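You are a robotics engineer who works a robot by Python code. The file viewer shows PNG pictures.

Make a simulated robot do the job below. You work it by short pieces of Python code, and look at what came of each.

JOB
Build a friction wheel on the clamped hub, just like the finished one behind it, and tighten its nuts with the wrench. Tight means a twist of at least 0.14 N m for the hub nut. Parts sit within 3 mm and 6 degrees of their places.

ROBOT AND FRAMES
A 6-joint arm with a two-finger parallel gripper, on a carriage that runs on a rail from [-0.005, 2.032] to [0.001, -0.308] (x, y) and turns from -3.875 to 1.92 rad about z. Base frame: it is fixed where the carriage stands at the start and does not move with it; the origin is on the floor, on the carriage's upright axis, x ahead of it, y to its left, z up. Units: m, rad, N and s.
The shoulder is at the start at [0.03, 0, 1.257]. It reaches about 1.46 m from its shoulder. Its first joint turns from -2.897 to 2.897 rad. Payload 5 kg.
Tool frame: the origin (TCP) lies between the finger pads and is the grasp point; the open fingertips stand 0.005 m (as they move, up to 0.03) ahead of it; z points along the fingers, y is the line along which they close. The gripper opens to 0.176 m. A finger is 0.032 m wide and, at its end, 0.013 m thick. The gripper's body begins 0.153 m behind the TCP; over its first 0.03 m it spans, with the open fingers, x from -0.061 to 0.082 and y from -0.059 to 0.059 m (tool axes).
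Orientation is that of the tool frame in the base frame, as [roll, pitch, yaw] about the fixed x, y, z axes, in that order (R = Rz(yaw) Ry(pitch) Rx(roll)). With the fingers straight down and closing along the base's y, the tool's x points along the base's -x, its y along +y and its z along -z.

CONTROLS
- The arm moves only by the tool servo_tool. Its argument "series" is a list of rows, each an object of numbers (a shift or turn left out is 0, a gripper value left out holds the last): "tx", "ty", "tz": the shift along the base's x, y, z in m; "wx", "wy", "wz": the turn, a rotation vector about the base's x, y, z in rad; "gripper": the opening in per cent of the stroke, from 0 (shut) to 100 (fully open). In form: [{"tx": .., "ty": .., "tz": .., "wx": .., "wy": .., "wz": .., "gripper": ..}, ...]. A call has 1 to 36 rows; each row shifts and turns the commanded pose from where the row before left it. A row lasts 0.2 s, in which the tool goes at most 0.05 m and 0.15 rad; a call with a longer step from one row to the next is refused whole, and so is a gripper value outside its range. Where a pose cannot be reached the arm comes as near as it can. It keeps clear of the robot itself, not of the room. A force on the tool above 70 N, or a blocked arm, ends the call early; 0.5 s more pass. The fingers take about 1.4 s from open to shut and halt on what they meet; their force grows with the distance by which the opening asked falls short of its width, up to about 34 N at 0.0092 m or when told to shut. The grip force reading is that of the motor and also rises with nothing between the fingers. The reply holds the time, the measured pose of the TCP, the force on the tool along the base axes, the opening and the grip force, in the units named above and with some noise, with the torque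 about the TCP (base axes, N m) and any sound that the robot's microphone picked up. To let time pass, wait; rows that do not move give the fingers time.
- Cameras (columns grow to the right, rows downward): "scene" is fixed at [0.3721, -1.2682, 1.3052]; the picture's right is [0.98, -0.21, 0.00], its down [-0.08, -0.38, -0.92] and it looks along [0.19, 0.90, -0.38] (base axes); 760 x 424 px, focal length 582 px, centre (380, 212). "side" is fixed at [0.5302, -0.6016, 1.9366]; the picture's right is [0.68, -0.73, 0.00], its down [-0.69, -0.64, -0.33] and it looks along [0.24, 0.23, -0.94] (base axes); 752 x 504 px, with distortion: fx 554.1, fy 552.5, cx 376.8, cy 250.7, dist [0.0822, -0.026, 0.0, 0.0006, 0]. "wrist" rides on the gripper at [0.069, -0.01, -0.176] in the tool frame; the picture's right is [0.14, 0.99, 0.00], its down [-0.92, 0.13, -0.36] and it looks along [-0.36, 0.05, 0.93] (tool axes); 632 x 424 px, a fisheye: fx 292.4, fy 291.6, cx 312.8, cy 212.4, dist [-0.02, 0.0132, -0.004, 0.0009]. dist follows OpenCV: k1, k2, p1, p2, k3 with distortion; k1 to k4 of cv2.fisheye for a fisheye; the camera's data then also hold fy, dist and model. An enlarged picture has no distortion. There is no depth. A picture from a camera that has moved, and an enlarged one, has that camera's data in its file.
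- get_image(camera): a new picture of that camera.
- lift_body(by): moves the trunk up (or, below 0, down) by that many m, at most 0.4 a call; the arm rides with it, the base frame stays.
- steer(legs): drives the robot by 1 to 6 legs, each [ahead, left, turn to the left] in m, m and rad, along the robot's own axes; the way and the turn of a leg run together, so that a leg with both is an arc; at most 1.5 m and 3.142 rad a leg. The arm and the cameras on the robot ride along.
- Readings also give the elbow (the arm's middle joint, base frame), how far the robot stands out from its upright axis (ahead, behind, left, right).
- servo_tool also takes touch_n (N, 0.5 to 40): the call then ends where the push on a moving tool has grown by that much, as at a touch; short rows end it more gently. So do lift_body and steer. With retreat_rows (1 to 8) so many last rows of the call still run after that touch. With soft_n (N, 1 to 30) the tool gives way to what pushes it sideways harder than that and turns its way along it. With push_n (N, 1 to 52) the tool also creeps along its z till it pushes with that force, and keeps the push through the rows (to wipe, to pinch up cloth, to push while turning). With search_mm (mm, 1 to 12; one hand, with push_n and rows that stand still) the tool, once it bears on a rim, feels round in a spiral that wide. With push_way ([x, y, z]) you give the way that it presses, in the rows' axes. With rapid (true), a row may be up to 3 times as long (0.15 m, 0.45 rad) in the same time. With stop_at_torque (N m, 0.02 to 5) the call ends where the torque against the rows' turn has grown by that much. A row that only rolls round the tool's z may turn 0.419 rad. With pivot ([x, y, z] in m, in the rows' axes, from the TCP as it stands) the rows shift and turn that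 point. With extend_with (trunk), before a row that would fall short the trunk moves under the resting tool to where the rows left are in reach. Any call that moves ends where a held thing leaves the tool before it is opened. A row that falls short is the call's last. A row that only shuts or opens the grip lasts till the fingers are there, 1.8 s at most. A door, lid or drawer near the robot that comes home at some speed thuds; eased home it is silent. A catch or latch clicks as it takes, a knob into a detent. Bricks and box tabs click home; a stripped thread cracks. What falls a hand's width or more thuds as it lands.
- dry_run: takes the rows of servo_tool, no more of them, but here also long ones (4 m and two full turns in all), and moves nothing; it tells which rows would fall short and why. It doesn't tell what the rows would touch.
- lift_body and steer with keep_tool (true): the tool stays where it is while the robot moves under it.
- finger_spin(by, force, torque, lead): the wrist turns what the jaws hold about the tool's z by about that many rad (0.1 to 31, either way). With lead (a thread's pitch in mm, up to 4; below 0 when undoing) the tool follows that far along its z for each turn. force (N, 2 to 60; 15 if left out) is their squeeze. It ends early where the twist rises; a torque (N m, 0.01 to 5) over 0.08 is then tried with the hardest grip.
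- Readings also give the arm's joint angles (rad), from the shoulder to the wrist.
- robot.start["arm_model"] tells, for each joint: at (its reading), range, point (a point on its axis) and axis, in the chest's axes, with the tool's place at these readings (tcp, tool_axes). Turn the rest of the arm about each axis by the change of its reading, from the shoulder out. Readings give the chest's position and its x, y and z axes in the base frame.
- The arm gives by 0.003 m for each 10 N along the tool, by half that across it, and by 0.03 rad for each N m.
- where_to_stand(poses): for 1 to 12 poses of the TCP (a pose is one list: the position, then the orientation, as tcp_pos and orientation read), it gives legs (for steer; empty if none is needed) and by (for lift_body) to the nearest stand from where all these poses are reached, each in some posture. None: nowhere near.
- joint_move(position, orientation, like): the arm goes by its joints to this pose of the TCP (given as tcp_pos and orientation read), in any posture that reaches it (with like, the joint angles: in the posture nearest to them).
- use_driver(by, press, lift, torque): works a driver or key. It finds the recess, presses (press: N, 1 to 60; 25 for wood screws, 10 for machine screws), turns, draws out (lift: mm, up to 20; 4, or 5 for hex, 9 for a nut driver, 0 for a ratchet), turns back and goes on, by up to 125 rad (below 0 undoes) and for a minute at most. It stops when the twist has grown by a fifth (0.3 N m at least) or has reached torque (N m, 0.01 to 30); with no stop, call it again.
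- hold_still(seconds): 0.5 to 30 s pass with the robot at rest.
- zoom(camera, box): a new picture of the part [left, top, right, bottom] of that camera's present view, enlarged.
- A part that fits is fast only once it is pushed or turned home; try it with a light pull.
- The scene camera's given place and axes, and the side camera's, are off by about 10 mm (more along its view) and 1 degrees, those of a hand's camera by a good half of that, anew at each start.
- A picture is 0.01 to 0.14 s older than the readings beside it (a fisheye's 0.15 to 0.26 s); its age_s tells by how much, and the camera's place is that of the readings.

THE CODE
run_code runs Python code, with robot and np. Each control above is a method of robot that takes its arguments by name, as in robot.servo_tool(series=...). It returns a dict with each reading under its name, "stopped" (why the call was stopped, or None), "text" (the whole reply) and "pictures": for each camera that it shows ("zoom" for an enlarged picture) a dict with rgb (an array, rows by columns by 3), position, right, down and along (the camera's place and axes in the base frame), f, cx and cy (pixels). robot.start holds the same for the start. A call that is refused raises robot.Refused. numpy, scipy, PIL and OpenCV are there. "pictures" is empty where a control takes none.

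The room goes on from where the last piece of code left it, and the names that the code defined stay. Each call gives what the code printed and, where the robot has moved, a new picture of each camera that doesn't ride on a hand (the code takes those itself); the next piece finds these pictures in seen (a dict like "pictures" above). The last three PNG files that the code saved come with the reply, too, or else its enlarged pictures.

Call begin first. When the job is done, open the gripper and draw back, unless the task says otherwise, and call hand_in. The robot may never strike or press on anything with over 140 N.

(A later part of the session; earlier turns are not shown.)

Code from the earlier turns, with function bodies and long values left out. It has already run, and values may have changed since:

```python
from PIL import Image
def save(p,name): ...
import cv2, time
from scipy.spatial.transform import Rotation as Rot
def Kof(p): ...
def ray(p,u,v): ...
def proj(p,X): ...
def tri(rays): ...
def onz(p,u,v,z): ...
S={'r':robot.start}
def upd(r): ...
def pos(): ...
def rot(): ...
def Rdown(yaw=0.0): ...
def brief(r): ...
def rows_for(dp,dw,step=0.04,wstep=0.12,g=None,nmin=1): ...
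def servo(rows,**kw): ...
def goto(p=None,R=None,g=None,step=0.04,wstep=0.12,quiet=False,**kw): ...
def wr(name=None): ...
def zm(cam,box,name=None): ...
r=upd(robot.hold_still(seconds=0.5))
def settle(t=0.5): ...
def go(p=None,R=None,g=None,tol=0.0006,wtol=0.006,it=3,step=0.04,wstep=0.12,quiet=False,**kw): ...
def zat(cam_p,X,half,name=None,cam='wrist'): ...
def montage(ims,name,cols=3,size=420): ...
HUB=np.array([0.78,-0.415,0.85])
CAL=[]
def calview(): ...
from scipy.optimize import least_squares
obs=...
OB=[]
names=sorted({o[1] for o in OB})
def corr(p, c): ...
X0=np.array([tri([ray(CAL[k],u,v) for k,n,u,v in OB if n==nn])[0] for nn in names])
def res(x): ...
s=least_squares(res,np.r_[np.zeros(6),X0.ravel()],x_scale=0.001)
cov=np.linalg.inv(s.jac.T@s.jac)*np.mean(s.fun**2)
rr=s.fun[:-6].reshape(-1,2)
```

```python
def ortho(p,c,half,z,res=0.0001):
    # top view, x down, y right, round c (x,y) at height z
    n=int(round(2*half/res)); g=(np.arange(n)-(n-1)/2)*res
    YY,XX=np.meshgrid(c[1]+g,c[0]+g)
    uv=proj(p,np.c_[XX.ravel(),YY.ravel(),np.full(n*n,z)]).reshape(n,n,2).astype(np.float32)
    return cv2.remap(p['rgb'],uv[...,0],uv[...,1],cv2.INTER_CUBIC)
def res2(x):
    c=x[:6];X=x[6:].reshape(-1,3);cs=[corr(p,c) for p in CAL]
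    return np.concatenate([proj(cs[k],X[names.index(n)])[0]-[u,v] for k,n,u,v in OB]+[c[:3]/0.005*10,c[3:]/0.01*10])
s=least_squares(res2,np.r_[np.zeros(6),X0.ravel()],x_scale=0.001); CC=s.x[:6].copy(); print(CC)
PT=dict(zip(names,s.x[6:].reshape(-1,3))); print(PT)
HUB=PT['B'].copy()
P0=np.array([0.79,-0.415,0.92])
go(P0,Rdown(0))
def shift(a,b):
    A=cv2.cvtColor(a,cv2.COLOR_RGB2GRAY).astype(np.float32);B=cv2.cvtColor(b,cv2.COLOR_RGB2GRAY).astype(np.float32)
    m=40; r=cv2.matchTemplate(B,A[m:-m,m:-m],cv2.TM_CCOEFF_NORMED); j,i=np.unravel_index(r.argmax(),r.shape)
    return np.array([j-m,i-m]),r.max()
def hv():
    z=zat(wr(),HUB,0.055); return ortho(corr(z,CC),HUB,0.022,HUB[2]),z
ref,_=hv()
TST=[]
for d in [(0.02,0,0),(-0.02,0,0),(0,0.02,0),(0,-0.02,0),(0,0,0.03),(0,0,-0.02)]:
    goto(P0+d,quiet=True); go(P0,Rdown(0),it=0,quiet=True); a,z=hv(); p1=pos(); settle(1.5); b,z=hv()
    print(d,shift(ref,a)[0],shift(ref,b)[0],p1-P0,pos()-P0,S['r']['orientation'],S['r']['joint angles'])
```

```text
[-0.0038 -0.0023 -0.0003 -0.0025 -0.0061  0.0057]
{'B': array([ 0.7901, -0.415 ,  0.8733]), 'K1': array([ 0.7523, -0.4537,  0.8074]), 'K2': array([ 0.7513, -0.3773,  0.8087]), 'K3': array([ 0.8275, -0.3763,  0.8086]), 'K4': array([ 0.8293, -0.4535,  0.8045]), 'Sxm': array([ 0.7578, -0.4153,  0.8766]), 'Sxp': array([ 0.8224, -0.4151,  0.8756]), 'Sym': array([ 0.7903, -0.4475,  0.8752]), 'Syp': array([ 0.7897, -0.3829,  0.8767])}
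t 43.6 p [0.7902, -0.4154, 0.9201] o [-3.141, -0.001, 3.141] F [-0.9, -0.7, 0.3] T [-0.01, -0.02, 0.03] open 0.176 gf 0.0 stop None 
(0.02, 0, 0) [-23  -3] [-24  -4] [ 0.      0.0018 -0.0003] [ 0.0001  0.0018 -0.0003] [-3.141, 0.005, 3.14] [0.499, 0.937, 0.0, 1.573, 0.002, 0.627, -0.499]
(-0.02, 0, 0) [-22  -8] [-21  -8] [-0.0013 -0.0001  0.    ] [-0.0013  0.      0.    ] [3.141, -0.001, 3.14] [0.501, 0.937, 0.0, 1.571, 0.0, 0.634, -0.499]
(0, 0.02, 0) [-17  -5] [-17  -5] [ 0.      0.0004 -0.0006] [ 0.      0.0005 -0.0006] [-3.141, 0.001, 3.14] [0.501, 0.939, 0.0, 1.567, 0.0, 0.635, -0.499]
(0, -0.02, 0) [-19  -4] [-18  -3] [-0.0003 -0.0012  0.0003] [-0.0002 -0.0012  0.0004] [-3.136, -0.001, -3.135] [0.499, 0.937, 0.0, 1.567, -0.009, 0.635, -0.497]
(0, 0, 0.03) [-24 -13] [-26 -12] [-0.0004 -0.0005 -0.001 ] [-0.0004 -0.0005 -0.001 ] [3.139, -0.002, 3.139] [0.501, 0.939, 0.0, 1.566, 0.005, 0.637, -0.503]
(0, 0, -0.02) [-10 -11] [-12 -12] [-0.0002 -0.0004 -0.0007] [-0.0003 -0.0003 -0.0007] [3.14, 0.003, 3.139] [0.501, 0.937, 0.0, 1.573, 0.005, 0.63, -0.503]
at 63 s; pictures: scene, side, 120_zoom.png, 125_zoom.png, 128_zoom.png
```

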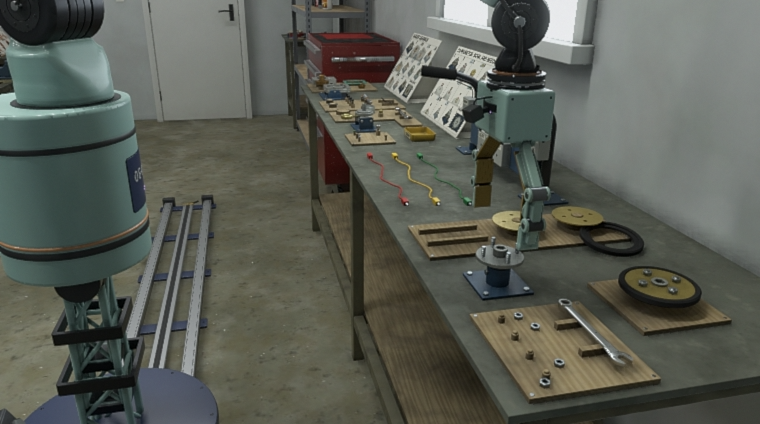

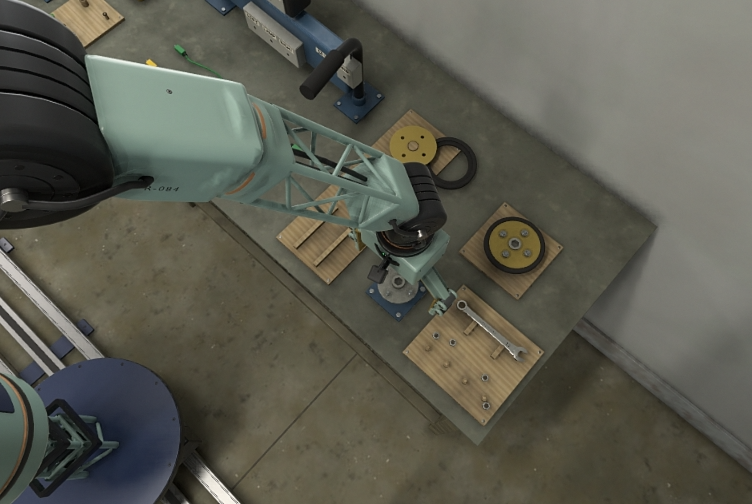

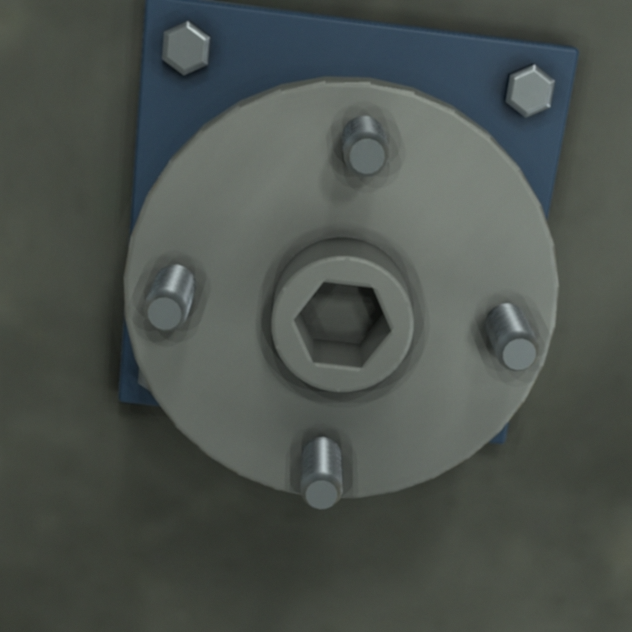

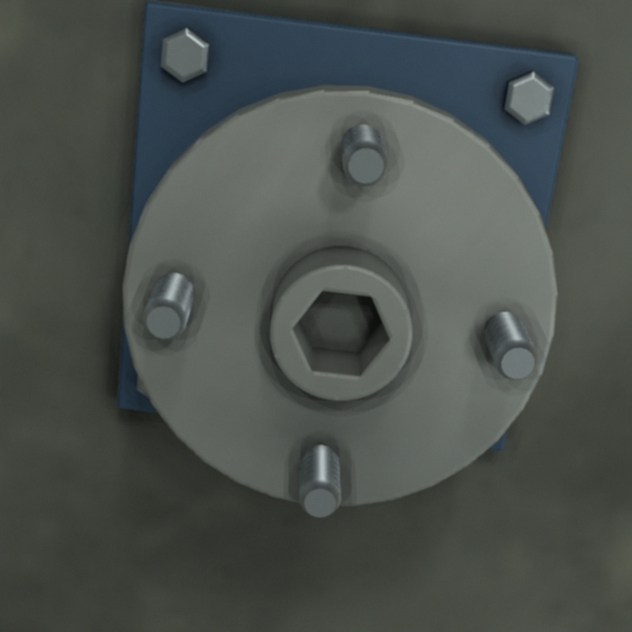

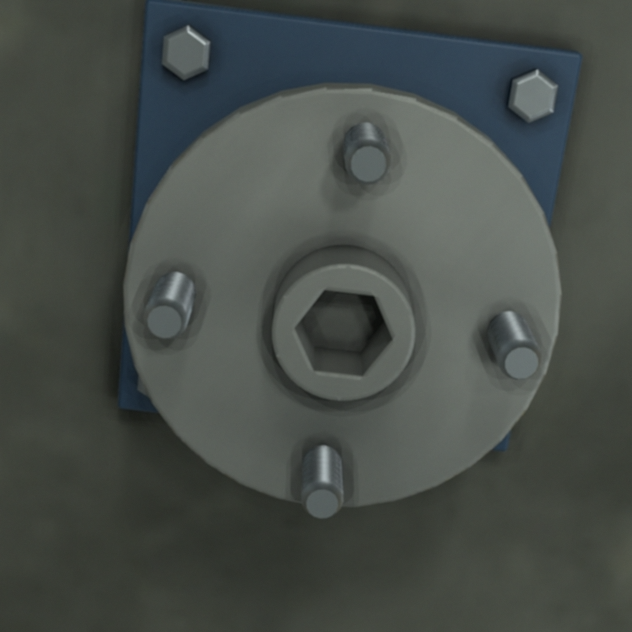

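```python
go([0.79,-0.415,0.97],Rdown(0),it=0)
def grip(g,n=1):
    r=servo([{'gripper':float(g)}]*n); return r
FING={}
ims=[]
for g in [70,58,12,0]:
    grip(g); r=settle(); brief(r)
    w=wr(); z=zm('wrist',[220,110,420,310] if g>30 else [270,150,370,250]); FING[g]=(w,z,r['opening']); ims.append(z['rgb'])
    s_=zm('scene',[440,120,580,230]); ims.append(s_['rgb'])
montage(ims[0::2],'m.png',cols=2,size=632); montage(ims[1::2],'m2.png',cols=2,size=632); save(w,'w.png')
```

```text
t 64.8 p [0.7904, -0.4133, 0.9692] o [-3.135, -0.001, -3.138] F [-0.4, 0.1, -0.8] T [-0.01, -0.04, 0.01] open 0.176 gf 0.1 stop None 
t 66.2 p [0.7904, -0.4133, 0.9692] o [-3.137, -0.001, -3.138] F [0.0, -0.5, -0.3] T [0.02, -0.02, 0.01] open 0.123 gf 0.0 stop None 
t 67.5 p [0.7904, -0.4133, 0.9692] o [-3.137, -0.001, -3.138] F [-0.2, -0.2, 0.4] T [0.03, 0.01, 0.0] open 0.1015 gf 0.0 stop None 
t 69.2 p [0.7904, -0.4133, 0.9691] o [-3.137, -0.001, -3.138] F [-0.1, 1.0, 1.4] T [-0.04, -0.02, 0.02] open 0.0208 gf 0.1 stop None 
t 70.4 p [0.7904, -0.4133, 0.9691] o [-3.137, -0.001, -3.138] F [0.0, -0.3, -0.2] T [0.0, 0.01, 0.0] open 0.0001 gf 26.3 stop None
at 70 s; pictures: scene, side, m.png, m2.png, w.png
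```

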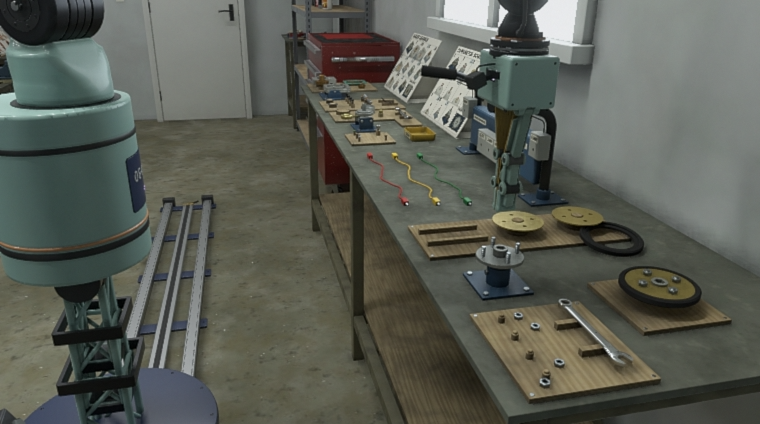

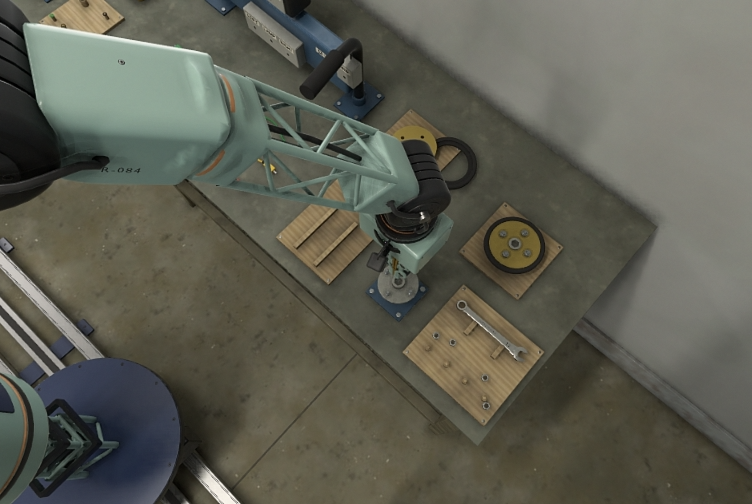

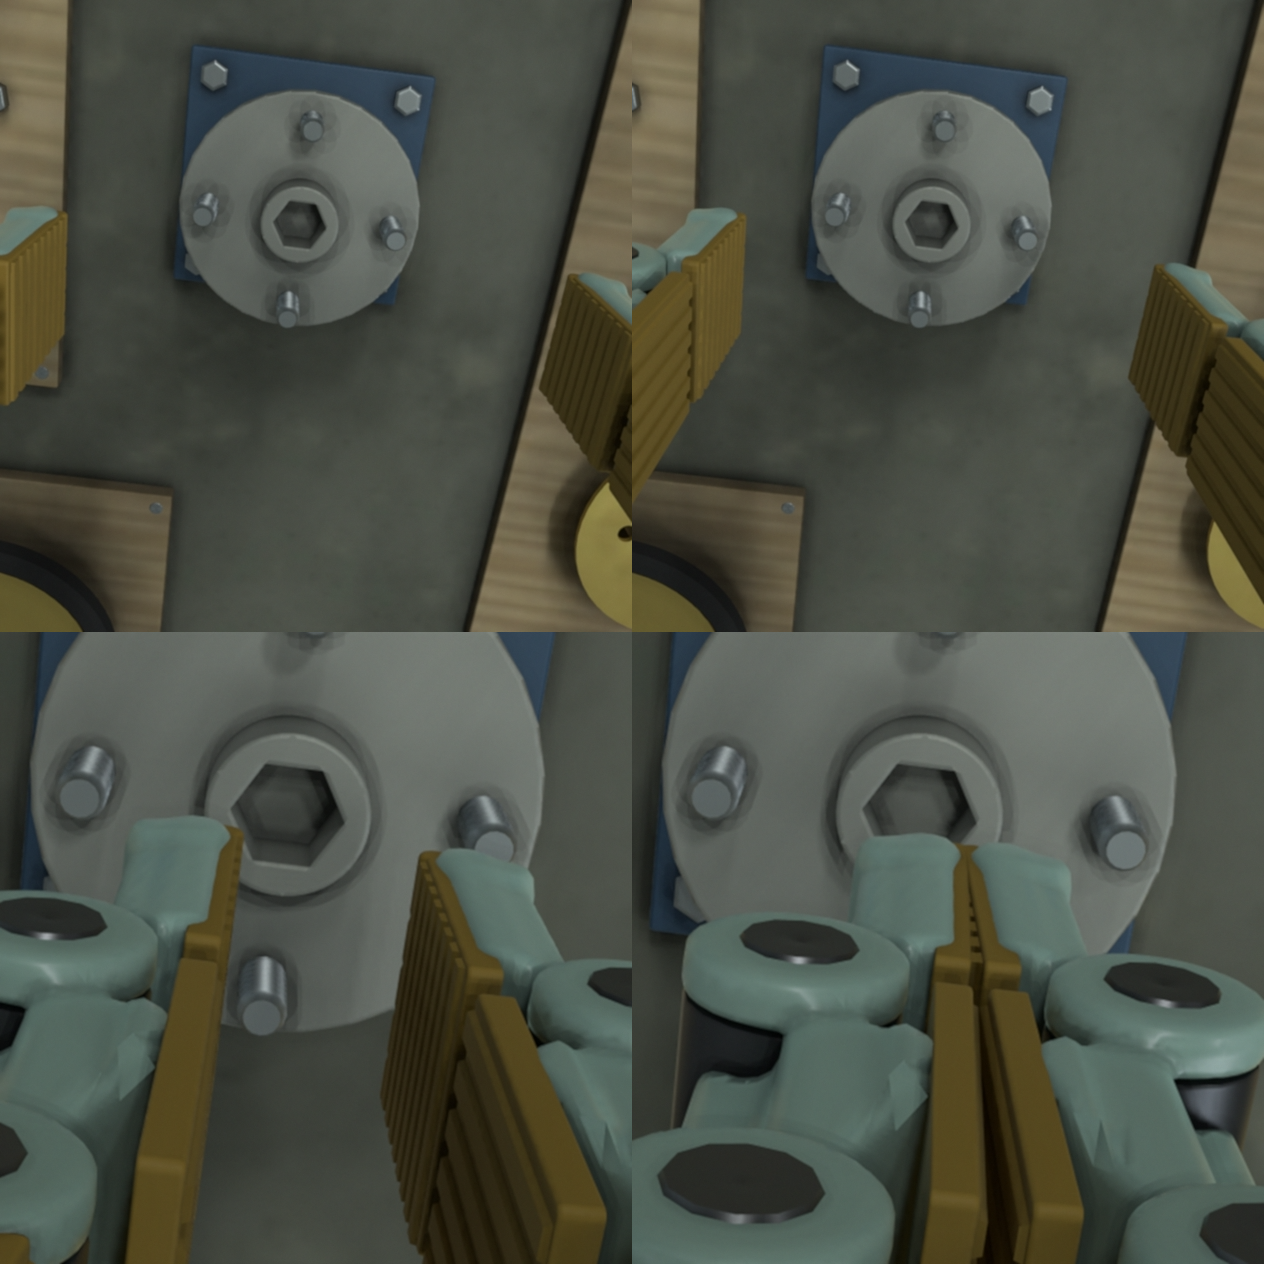

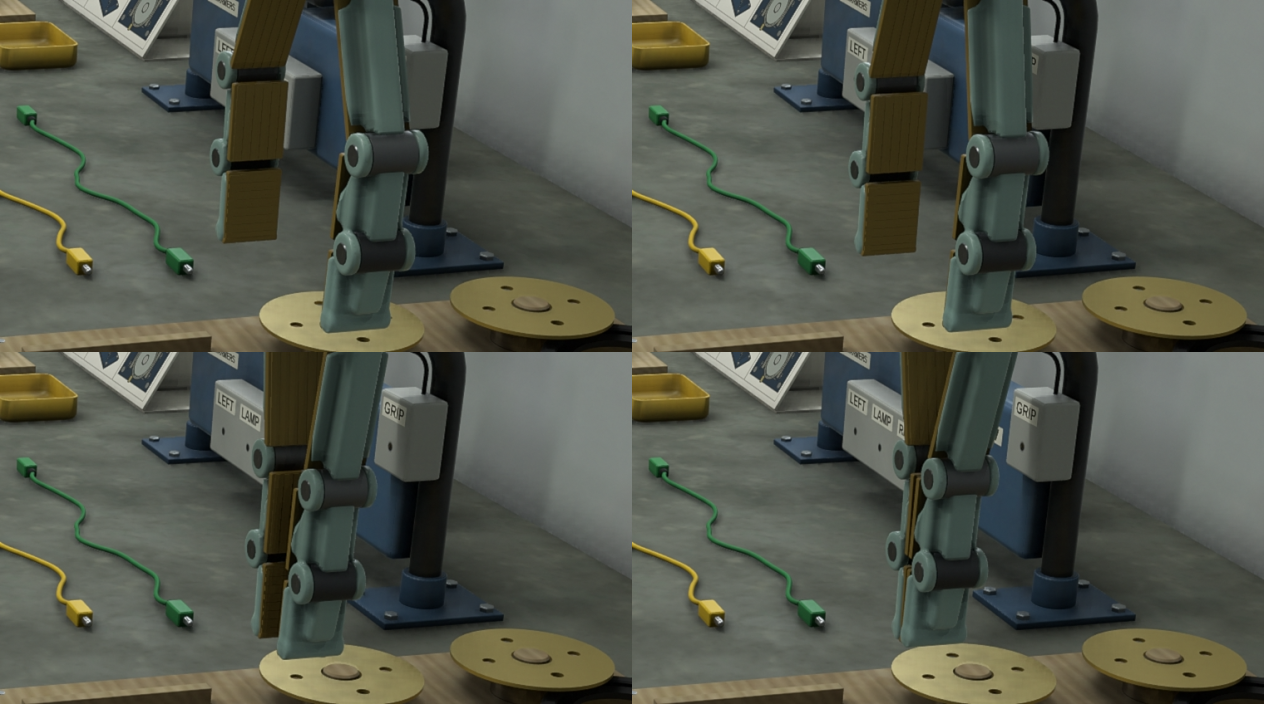

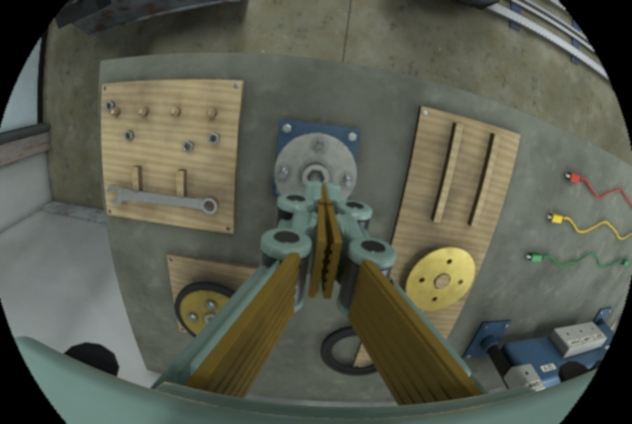

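```python
def toolcam(p,c=None):
    q=corr(p,CC if c is None else c); Ri=p['R'].inv()
    q['position']=Ri.apply(q['position']-p['tcp'])
    for k in('right','down','along'): q[k]=Ri.apply(q[k])
    return q
def ony(p,u,v,y):
    o,d=ray(p,u,v); return o+d*(y-o[1])/d[1]
for g,L,Rr in [(70,[(66,213),(65,335)],[(569,276),(540,389)]),(58,[(114,215),(109,336)],[(524,266),(497,378)]),(12,[(241,196)],[(420,223),(381,465)])]:
    w,z,op=FING[g]; q=toolcam(z)
    # same depth for both fingers, gap = opening
    o,d1=ray(q,*L[0]); o,d2=ray(q,*Rr[0]); h=op/(d2[1]/d2[2]-d1[1]/d1[2]); zt=o[2]+h
    print(g,op,'tip z',zt,[onz(q,*a,zt) for a in L+Rr])
print(onz(toolcam(FING[0][1]),336,214,0.03), toolcam(FING[0][1])['position'])
go([0.90,-0.26,1.02],Rdown(0),g=100,it=0)
A1=wr('w.png'); A2=zat(A1,[0.92,-0.21,0.83],0.075,'z1.png'); A3=zat(A1,[1.08,-0.25,0.82],0.11,'z2.png')
```

```text
70 0.123 tip z 0.0196847971737778 [array([ 0.0162, -0.0604,  0.0197]), array([-0.0154, -0.0596,  0.0197]), array([0.0166, 0.0626, 0.0197]), array([-0.0144,  0.0628,  0.0197])]
58 0.1015 tip z 0.022498880828325796 [array([ 0.0165, -0.0496,  0.0225]), array([-0.0155, -0.0491,  0.0225]), array([0.0169, 0.0519, 0.0225]), array([-0.014 ,  0.052 ,  0.0225])]
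12 0.0208 tip z 0.02291035370212144 [array([ 0.0176, -0.0096,  0.0229]), array([0.0172, 0.0112, 0.0229]), array([-0.0134,  0.0114,  0.0229])]
[0.0151 0.0019 0.03  ] [ 0.0715 -0.0128 -0.1762]
t 72.5 p [0.9004, -0.2603, 1.0214] o [-3.138, -0.005, -3.141] F [1.5, -0.3, 0.5] T [-0.02, 0.02, 0.02] open 0.1759 gf 0.0 stop None
at 72 s; pictures: scene, side, w.png, z1.png, z2.png
```

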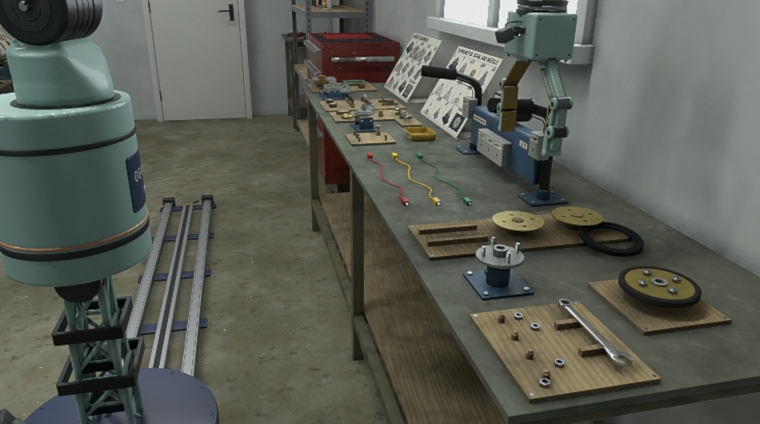

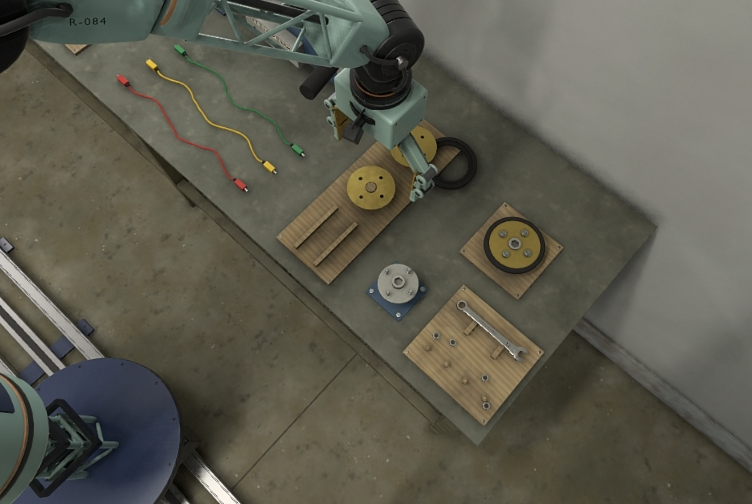

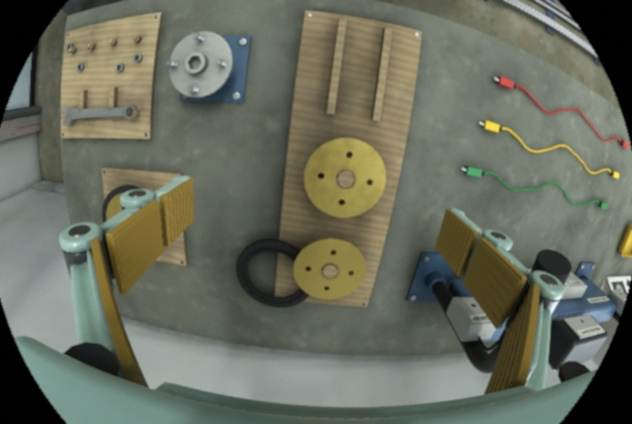

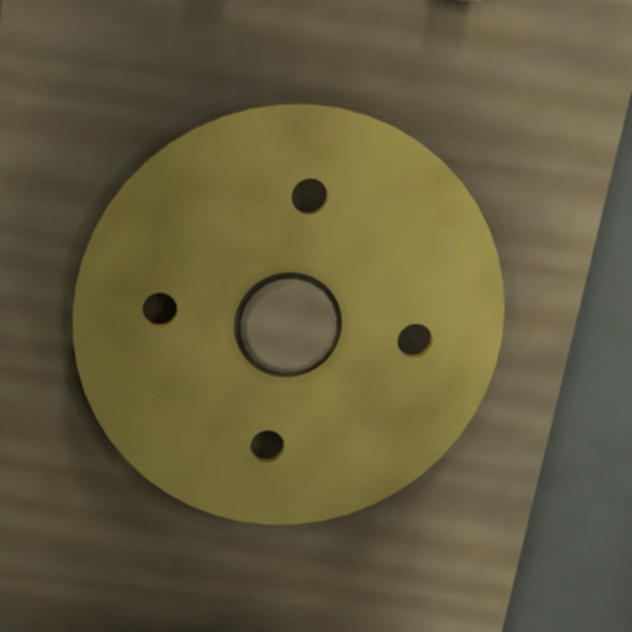

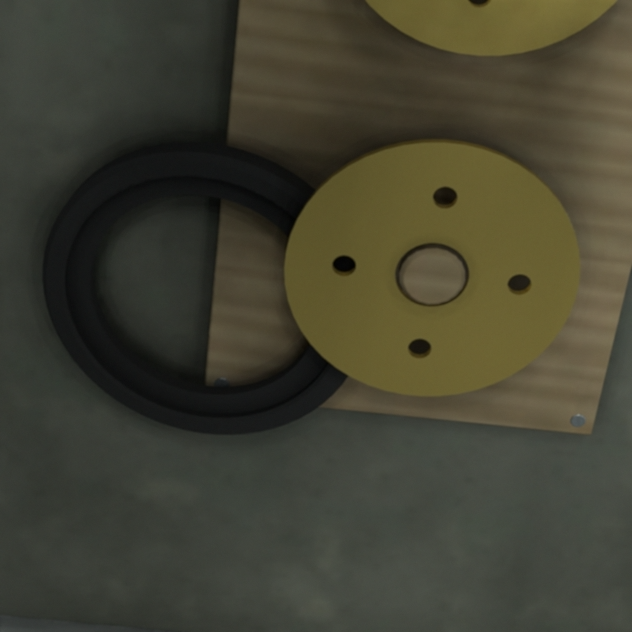

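```python
FO=[(70,[(66,213),(65,335)],[(569,276),(540,389)]),(58,[(114,215),(109,336)],[(524,266),(497,378)]),(12,[(241,196)],[(420,223),(381,465)])]
def res3(x):
    c=x[:6];zt=x[6:9];hw=x[9];X=x[10:].reshape(-1,3);cs=[corr(p,c) for p in CAL]
    out=[(proj(cs[k],X[names.index(n)])[0]-[u,v])/8 for k,n,u,v in OB]+[c[:3]/0.005,c[3:]/0.01]
    for (g,L,Rr),z_ in zip(FO,zt):
        w,z,op=FING[g]; q=toolcam(z,c)
        for sgn,pts in((-1,L),(1,Rr)):
            for sx,uv in zip((1,-1),pts): out.append((proj(q,[sx*hw,sgn*op/2,z_])[0]-uv)/1.5)
    return np.concatenate(out)
s=least_squares(res3,np.r_[CC,0.02,0.023,0.023,0.0155,np.array([PT[n] for n in names]).ravel()],x_scale=0.001)
print(s.x[:10]); print(s.fun[-22:]); CC=s.x[:6].copy(); PT=dict(zip(names,s.x[10:].reshape(-1,3))); print(PT); HUB=PT['B'].copy()
V={'p1':[A2],'p2':[A3],'mod':[]}
go([1.02,-0.30,0.98],Rdown(0),it=0)
w=wr(); V['p1'].append(zat(w,[0.92,-0.21,0.83],0.075)); V['p2'].append(zat(w,[1.08,-0.255,0.82],0.11))
go([1.12,-0.33,0.95],Rdown(0),it=0)
w=wr(); V['p2'].append(zat(w,[1.08,-0.255,0.82],0.11,'z1.png'))
go([1.05,-0.52,0.95],Rdown(0),it=0)
w=wr(); V['mod'].append(zat(w,[1.03,-0.53,0.84],0.075,'z2.png'))
z=zm('scene',[545,195,655,265],'z3.png')
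```

```text
[-0.0072 -0.0012  0.0007  0.0019  0.0039  0.0138  0.0206  0.0237  0.0272  0.0157]
[-0.1656  0.471  -2.0417 -0.0107 -0.5069 -0.862  -0.9422  0.0828 -0.3452  0.6799 -1.1807 -0.5402 -1.1909 -0.1798 -1.1804  0.9227  1.1886  2.0585 -0.559
 -1.6111 -1.1704  0.0703]
{'B': array([ 0.79  , -0.4152,  0.8733]), 'K1': array([ 0.752 , -0.4534,  0.8067]), 'K2': array([ 0.7513, -0.3772,  0.8087]), 'K3': array([ 0.8276, -0.3767,  0.8084]), 'K4': array([ 0.8289, -0.4535,  0.803 ]), 'Sxm': array([ 0.7578, -0.4153,  0.8766]), 'Sxp': array([ 0.8221, -0.4153,  0.8756]), 'Sym': array([ 0.79  , -0.4475,  0.8751]), 'Syp': array([ 0.7897, -0.3832,  0.8768])}
t 74.3 p [1.0184, -0.2993, 0.9787] o [3.137, 0.003, -3.14] F [0.5, 0.4, -0.3] T [0.0, 0.03, 0.03] open 0.1759 gf 0.0 stop None 
t 76.3 p [1.1061, -0.3266, 0.9547] o [-3.139, 0.001, -3.141] F [0.0, -0.7, 0.2] T [-0.02, 0.04, -0.03] open 0.1759 gf 0.0 stop None 
t 78.3 p [1.0926, -0.3672, 0.9528] o [-3.138, 0.002, -3.14] F [-0.2, 0.4, -1.1] T [0.01, -0.01, 0.0] open 0.1759 gf 0.1 stop None
at 78 s; pictures: scene, side, z1.png, z2.png, z3.png
```

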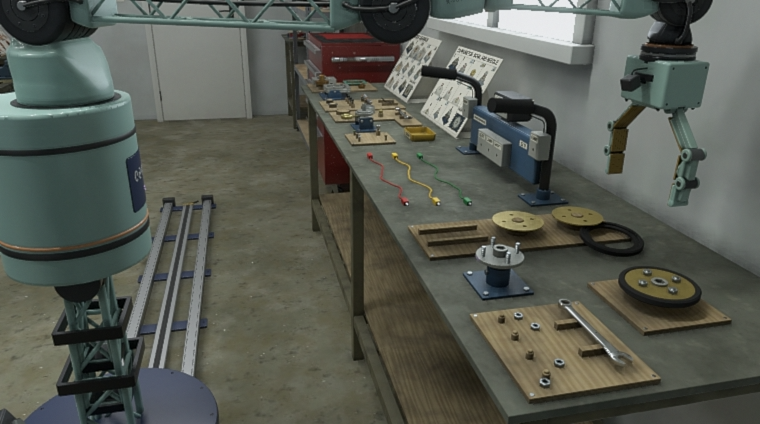

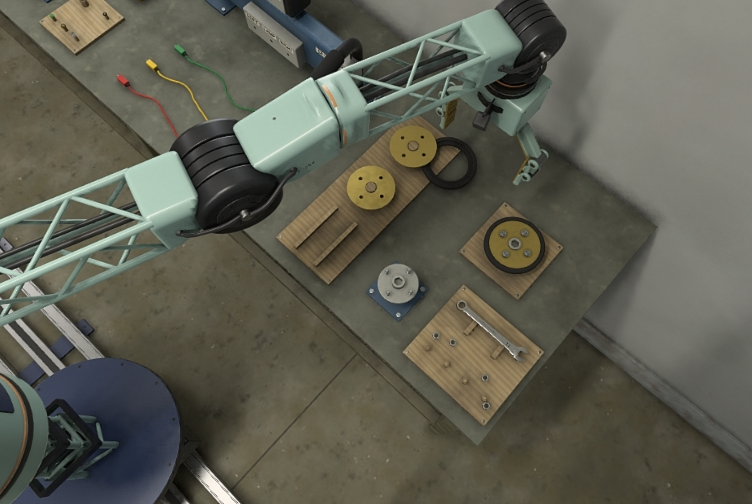

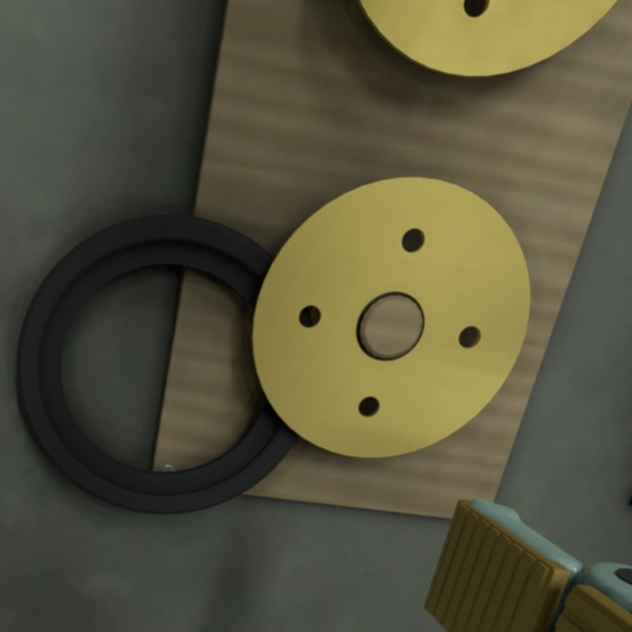

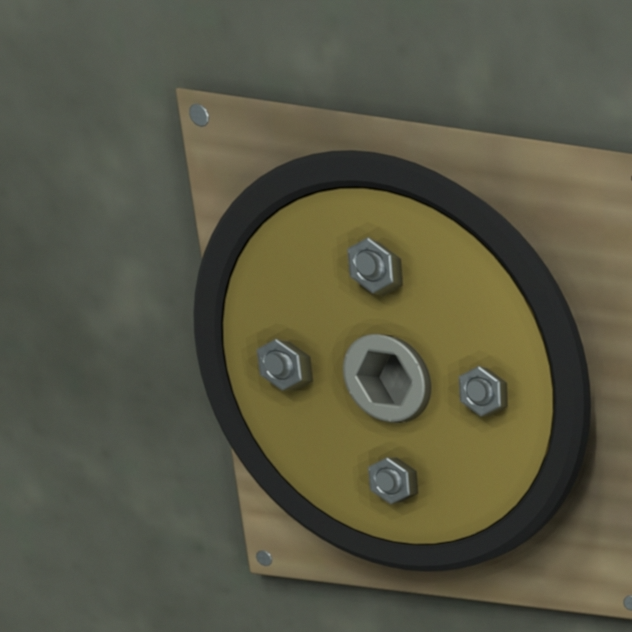

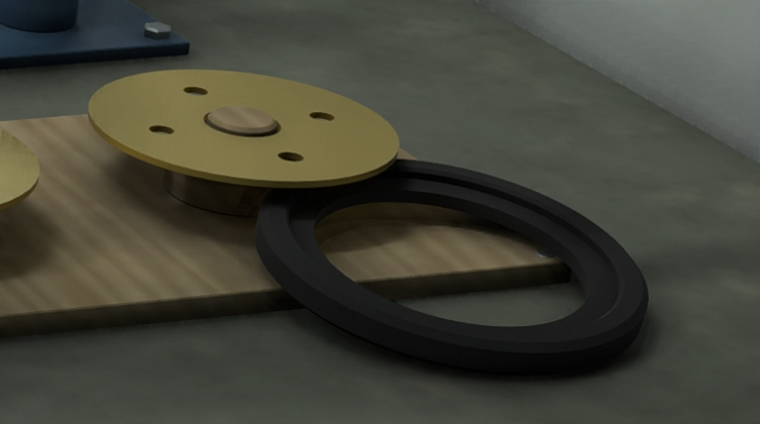

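```python
print(S['r']['text'])
go([0.85,-0.25,1.12],Rdown(0),it=1)
r=upd(robot.steer(legs=[[0,-0.25,0]])); print(r['text'])
r=upd(robot.lift_body(by=-0.08)); print(r['text'])
```

```text
t: 78.3
tcp_pos: [1.0926, -0.3672, 0.9528]
orientation: [-3.138, 0.002, -3.14]
ft_force: [-0.2, 0.4, -1.1]
mean force: [-0.11, 0.09, 0.61]
ft_torque: [0.01, -0.01, 0.0]
opening: 0.1759
gripper_force: 0.1
joint angles: [0.333, 1.491, 0.0, 0.134, -0.002, 1.515, -0.333]
elbow: [0.646, -0.2115, 1.2686]
trunk travel left (down, up): [-0.236, 0.114]
robot x, y, heading: [-0.0008, 0.0029, 0.002]
stands out: [1.153, 0.247, 2.263, 0.538]
chest position: [-0.0007, -0.0001, 1.2578]
chest axes: [[1.0, 0.0, -0.0002], [0.0, 1.0, 0.0001], [0.0002, -0.0001, 1.0]]
t 83.4 p [0.8483, -0.2503, 1.1193] o [3.138, 0.0, 3.139] F [-0.1, 0.1, -0.2] T [0.0, 0.0, 0.0] open 0.1759 gf 0.0 stop None 
t: 85.1
tcp_pos: [0.8506, -0.5015, 1.1193]
orientation: [3.131, -0.001, 3.141]
ft_force: [-0.1, -1.3, 0.2]
ft_torque: [0.17, 0.06, -0.01]
opening: 0.1759
gripper_force: 0.1
joint angles: [0.3, 0.726, 0.0, 1.531, 0.012, 0.887, -0.307]
elbow: [0.4738, -0.3895, 1.718]
trunk travel left (down, up): [-0.228, 0.122]
robot x, y, heading: [-0.0012, -0.2518, 0.003]
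stands out: [0.916, 0.247, 2.515, 0.372]
chest position: [0.0005, -0.253, 1.2608]
chest axes: [[1.0, 0.002, 0.0], [-0.002, 1.0, 0.0007], [0.0, -0.0007, 1.0]]
t: 86.7
tcp_pos: [0.8505, -0.5021, 1.0388]
orientation: [3.133, -0.001, 3.141]
ft_force: [-0.3, 0.6, -0.4]
ft_torque: [0.02, 0.04, 0.03]
opening: 0.1759
gripper_force: 0.2
joint angles: [0.3, 0.726, 0.0, 1.529, 0.01, 0.888, -0.305]
elbow: [0.4753, -0.3909, 1.6357]
trunk travel left (down, up): [-0.148, 0.202]
robot x, y, heading: [-0.0012, -0.2518, 0.003]
stands out: [0.916, 0.247, 2.515, 0.371]
chest position: [-0.0004, -0.2519, 1.1809]
chest axes: [[1.0, 0.0019, 0.0], [-0.0019, 1.0, 0.0], [0.0, 0.0, 1.0]]
at 87 s; pictures: scene, side
```

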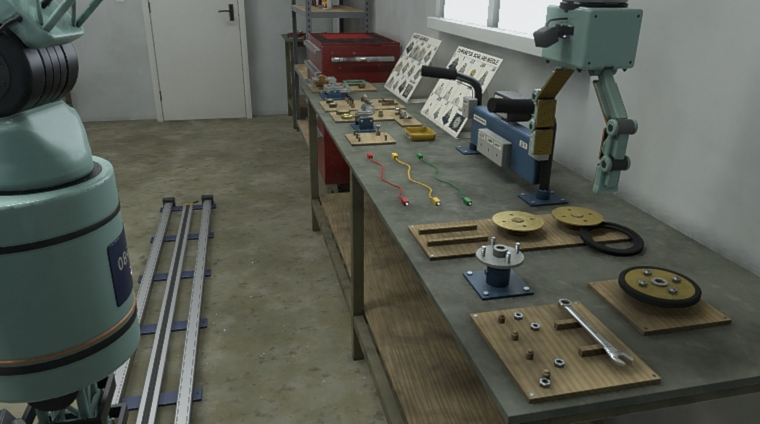

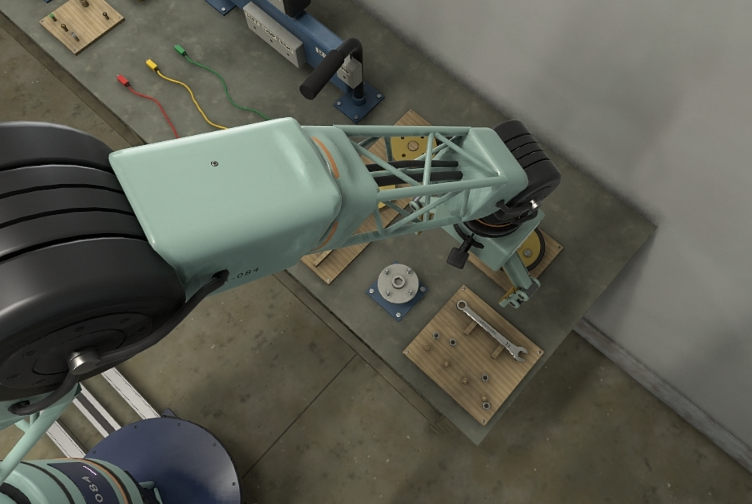

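```python
settle()
go([0.92,-0.39,0.90],Rdown(0),g=0,it=1)
def down(d,touch=3,step=0.004,**kw):
    r=servo(rows_for(np.array([0,0,-d]),np.zeros(3),step=step),touch_n=touch,**kw); brief(r); return r
goto([0.92,-0.39,0.86])
r=down(0.06); print(r['text'])
r=settle(1); print(r['mean force'] if 'mean force' in r else r['text'], pos())
T1=wr('w.png'); zm('scene',[520,220,640,300],'z1.png')
```

```text
t 90.5 p [0.9217, -0.39, 0.8994] o [-3.139, -0.001, -3.135] F [0.2, 0.2, 0.7] T [0.01, 0.02, 0.0] open 0.0 gf 25.9 stop None 
t 91.2 p [0.9189, -0.3893, 0.8619] o [-3.139, -0.001, -3.135] F [0.0, -0.1, 2.0] T [-0.04, -0.09, -0.01] open 0.0 gf 25.6 stop None 
t 93.8 p [0.9193, -0.391, 0.8258] o [-3.139, -0.001, -3.135] F [-0.6, -0.6, -0.2] T [-0.01, 0.0, 0.01] open 0.0 gf 25.8 stop stopped in row 11: the force on the tool changed by as much as was asked; the commanded pose now lies on the row's line, as far along as the tool got 
t: 93.8
tcp_pos: [0.9193, -0.391, 0.8258]
orientation: [-3.139, -0.001, -3.135]
ft_force: [-0.6, -0.6, -0.2]
ft_torque: [-0.01, 0.0, 0.01]
opening: 0.0
gripper_force: 25.8
joint angles: [0.154, 0.995, 0.0, 1.466, -0.009, 0.681, -0.152]
elbow: [0.5943, -0.3375, 1.4975]
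joints allow a turn about the tool's z of: [3.142, -2.793]
trunk travel left (down, up): [-0.148, 0.202]
robot x, y, heading: [-0.0012, -0.2518, 0.003]
stands out: [0.982, 0.247, 2.515, 0.285]
chest position: [0.0004, -0.2516, 1.1803]
chest axes: [[1.0, 0.0019, 0.0001], [-0.0019, 1.0, 0.0], [-0.0001, 0.0, 1.0]]
stopped in row 11: the force on the tool changed by as much as was asked; the commanded pose now lies on the row's line, as far along as the tool got
[-0.7, 0.06, 0.55] [ 0.9193 -0.391   0.8258]
at 95 s; pictures: scene, side, w.png, z1.png
```

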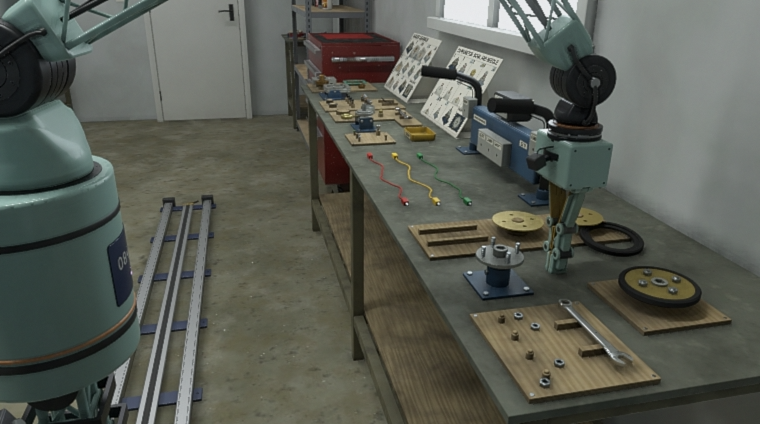

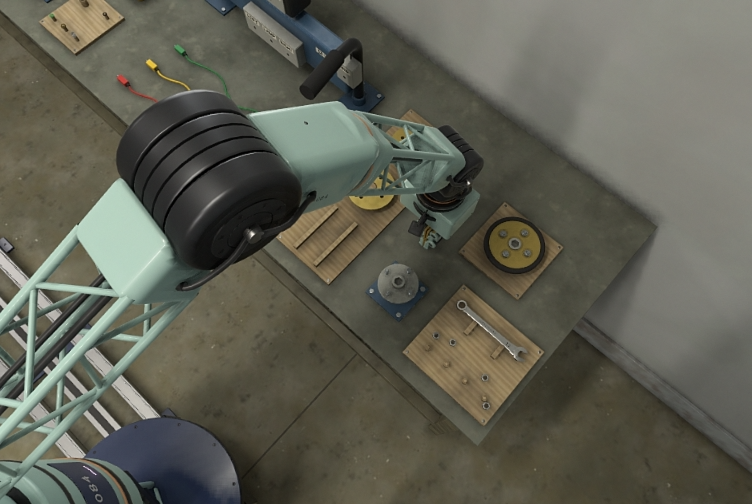

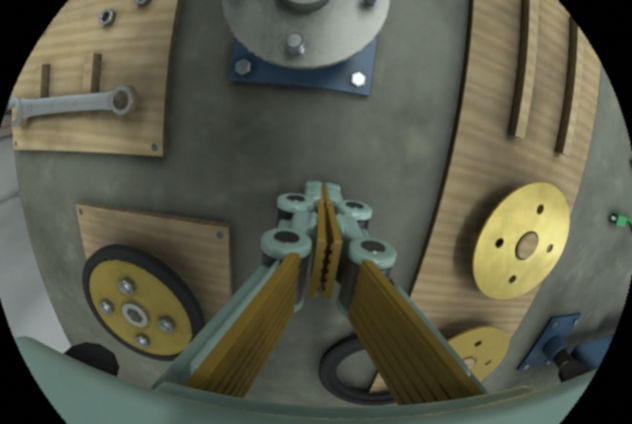

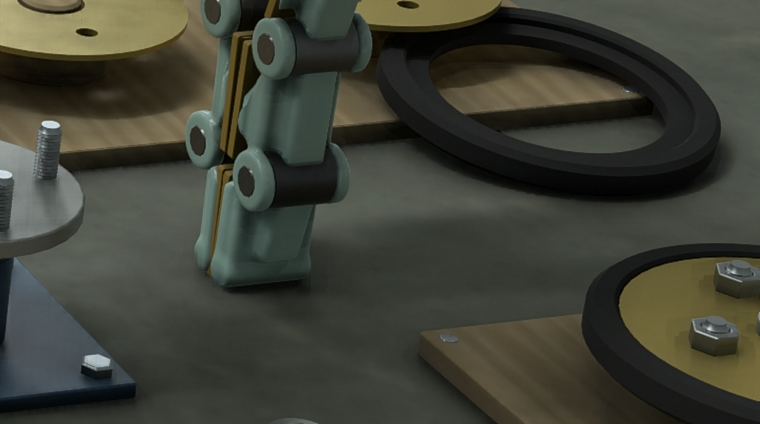

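```python
from scipy.ndimage import map_coordinates, gaussian_filter
ZT=0.798
def basis(n):
    n=np.array(n,float);n/=np.linalg.norm(n); a=np.array([1.,0,0]);a-=n*(a@n);a/=np.linalg.norm(a); return a,np.cross(n,a),n
def chan(p,mode):
    I=p['rgb'].astype(float)
    if mode=='gray': return I.mean(2)
    if mode=='log': return 60*np.log(I.mean(2)+5)
    if mode=='yel': return 200*((I[...,0]+I[...,1])/2-I[...,2])/(I.mean(2)+25)
def edges(p,c,r,n=(0,0,1),w=0.002,sign=0,mode='gray',N=90,ang=(0,360),sig=1.0,thr=0):
    a,b,n=basis(n); I=gaussian_filter(chan(p,mode),sig); H,W=I.shape; out=[]
    rr=np.linspace(r-w,r+w,61)
    for t in np.radians(np.linspace(ang[0],ang[1],N,endpoint=False)):
        uv=proj(p,np.array(c)+np.outer(rr,np.cos(t)*a+np.sin(t)*b))
        if uv.min()<2 or uv[:,0].max()>W-3 or uv[:,1].max()>H-3: continue
        v=map_coordinates(I,[uv[:,1],uv[:,0]],order=3,prefilter=False); g=np.gradient(v)/np.linalg.norm(uv[1]-uv[0])
        g=np.abs(g) if sign==0 else g*sign
        k=g.argmax()
        if 0<k<60 and g[k]>thr: out.append(uv[k])
    return np.array(out).reshape(-1,2)
def rays(p,uv):
    uv=np.atleast_2d(uv); d=np.outer((uv[:,0]-p['cx'])/p['f'],p['right'])+np.outer((uv[:,1]-p['cy'])/p['f'],p['down'])+p['along']
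    return np.array(p['position']),d
def hit(p,uv,c,n=(0,0,1)):
    o,d=rays(p,uv); n=np.array(n,float); return o+d*(((np.array(c)-o)@n)/(d@n))[:,None]
def fitc(p,c,r,n=(0,0,1),fixr=False,its=2,**kw):
    c=np.array(c,float); a,b,n=basis(n); w=kw.pop('w',0.002)
    for it in range(its):
        uv=edges(p,c,r,n,w=w if it==0 else max(0.0006,w/2.5),**kw); P=hit(p,uv,c,n)-c; xy=np.c_[P@a,P@b]
        f=lambda x: np.linalg.norm(xy-x[:2],axis=1)-(r if fixr else x[2])
        s=least_squares(f,[0,0,r],loss='cauchy',f_scale=0.0002,x_scale=0.001)
        c=c+s.x[0]*a+s.x[1]*b; r=r if fixr else s.x[2]
    return c,r,float(np.mean(np.abs(s.fun)<0.0003)),uv
def draw(p,pts,name=None,col=(255,0,0)):
    I=p['rgb'].copy()
    for u,v in pts: cv2.circle(I,(int(round(u)),int(round(v))),1,col,-1)
    if name: Image.fromarray(I).save(name)
    return I
def C(p): return corr(p,CC)
def look(X,half,name=None):
    w=wr(); return C(zat(C(w),X,half,name))
goto([0.92,-0.39,0.93],quiet=True)
PV=[]
for p in [[0.84,-0.21,0.93],[1.0,-0.21,0.93],[0.92,-0.21,0.90]]:
    go(p,Rdown(0),g=80,it=0); PV.append(look([0.92,-0.21,0.83],0.07))
montage([p['rgb'] for p in PV],'m.png',size=500)
```

```text
t 97.7 p [0.8386, -0.2086, 0.9299] o [3.141, -0.005, 3.139] F [-0.2, 0.0, 0.5] T [0.01, 0.01, -0.01] open 0.141 gf 0.1 stop None 
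t 100.3 p [1.0014, -0.2094, 0.9329] o [-3.14, 0.002, 3.14] F [-0.3, -0.1, 0.6] T [-0.02, 0.01, -0.01] open 0.141 gf 0.0 stop None 
t 102.0 p [0.9202, -0.2131, 0.8997] o [-3.139, 0.003, 3.139] F [0.5, 0.3, -0.1] T [0.02, 0.0, -0.01] open 0.141 gf 0.1 stop None
at 102 s; pictures: scene, side, m.png
```

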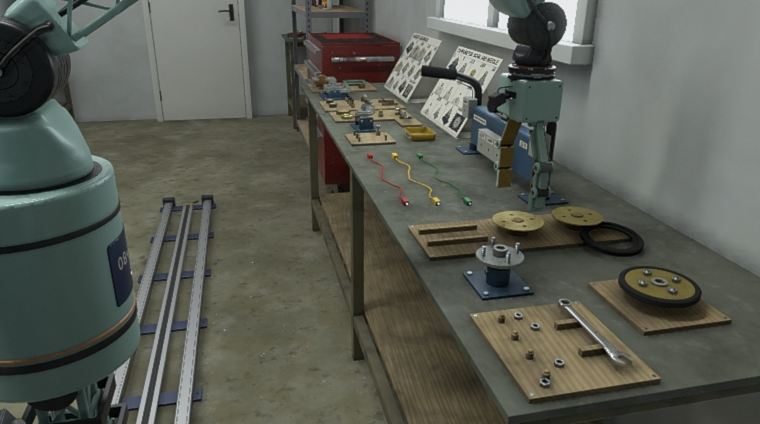

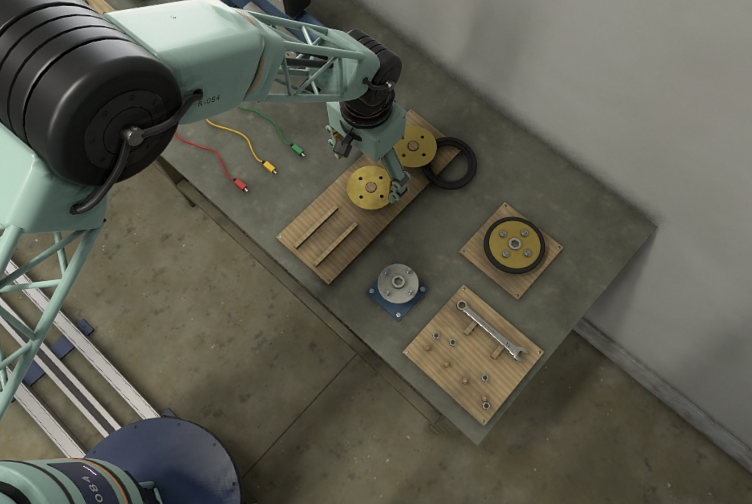

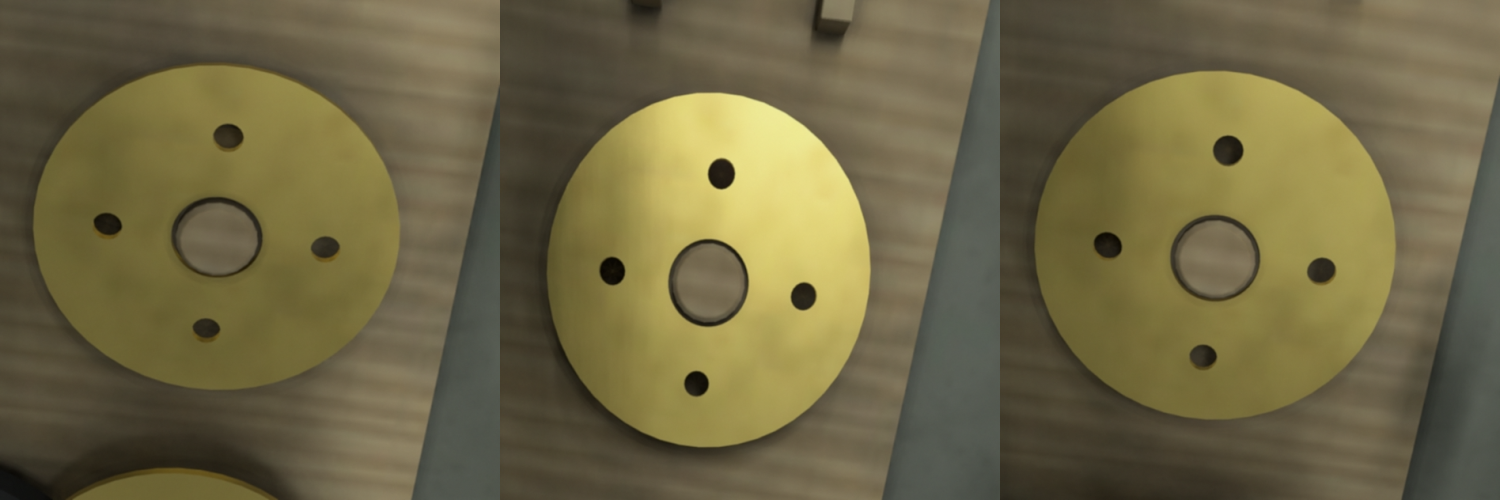

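```python
k=632/500
cen=[(217*k,237*k),(208.5*k,283*k),(215*k,258*k)]
X,e=tri([ray(p,*c) for p,c in zip(PV,cen)]); print(X,e)
def plate(p,c,z,th=0.0,R=0.0545,w=0.004):
    c=np.array([c[0],c[1],z]); c,r,q,uv=fitc(p,c,R,w=w,sign=-1,mode='yel'); H=[];pts=[uv]
    for i in range(4):
        a=th+i*np.pi/2; h,rh,qh,uv=fitc(p,c+0.0322*np.array([np.cos(a),np.sin(a),0]),0.0045,w=0.002,sign=1,mode='gray',N=36); H.append(np.r_[h[:2],rh,qh]); pts.append(uv)
    H=np.array(H); d=H[:,:2]-H[:,:2].mean(0); zc=(d[:,0]+1j*d[:,1])*np.exp(-1j*np.arange(4)*np.pi/2)
    return dict(c=c,r=r,q=q,hc=H[:,:2].mean(0),bc=np.abs(zc).mean(),ang=np.angle(zc.mean()),H=H,pts=np.vstack(pts))
ims=[]
for p in PV:
    f=plate(p,X,X[2]); print({k:v for k,v in f.items() if k!='pts'}); ims.append(draw(p,f['pts']))
    print(fitc(p,f['c'],0.014,sign=1)[:3])
montage(ims,'m.png',size=500)
```

```text
[ 0.9194 -0.2202  0.833 ] [0.00033101937502477463, 0.0005695626096545246, 0.0008481278474878833]
{'c': array([ 0.9189, -0.2206,  0.833 ]), 'r': np.float64(0.054008946477501735), 'q': 0.9666666666666667, 'hc': array([ 0.9187, -0.2206]), 'bc': np.float64(0.03191894953594597), 'ang': np.float64(0.0007746541983437262), 'H': array([[ 0.9505, -0.2205,  0.0037,  0.7778],
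       [ 0.9186, -0.1884,  0.0038,  0.8056],
       [ 0.8871, -0.2207,  0.0043,  0.8056],
       [ 0.9185, -0.2527,  0.0037,  0.8333]])}
(array([ 0.9193, -0.2206,  0.833 ]), np.float64(0.013402872049858476), 1.0)
{'c': array([ 0.9194, -0.2209,  0.833 ]), 'r': np.float64(0.053977894091224124), 'q': 1.0, 'hc': array([ 0.9194, -0.2209]), 'bc': np.float64(0.03207092799137409), 'ang': np.float64(0.0026840938515747402), 'H': array([[ 0.9514, -0.2209,  0.0042,  1.    ],
       [ 0.9193, -0.1888,  0.0042,  1.    ],
       [ 0.8872, -0.221 ,  0.0042,  1.    ],
       [ 0.9195, -0.2529,  0.0042,  1.    ]])}
(array([ 0.9194, -0.2209,  0.833 ]), np.float64(0.013316067194679907), 1.0)
{'c': array([ 0.9199, -0.2195,  0.833 ]), 'r': np.float64(0.05387726287793251), 'q': 1.0, 'hc': array([ 0.9199, -0.2195]), 'bc': np.float64(0.03212787420865236), 'ang': np.float64(0.000699389472476084), 'H': array([[ 0.9521, -0.2195,  0.0043,  0.8889],
       [ 0.9198, -0.1874,  0.0042,  0.7778],
       [ 0.8878, -0.2197,  0.0043,  1.    ],
       [ 0.9197, -0.2516,  0.004 ,  1.    ]])}
(array([ 0.92  , -0.2195,  0.833 ]), np.float64(0.013403117992701535), 1.0)
at 102 s; pictures: m.png
```

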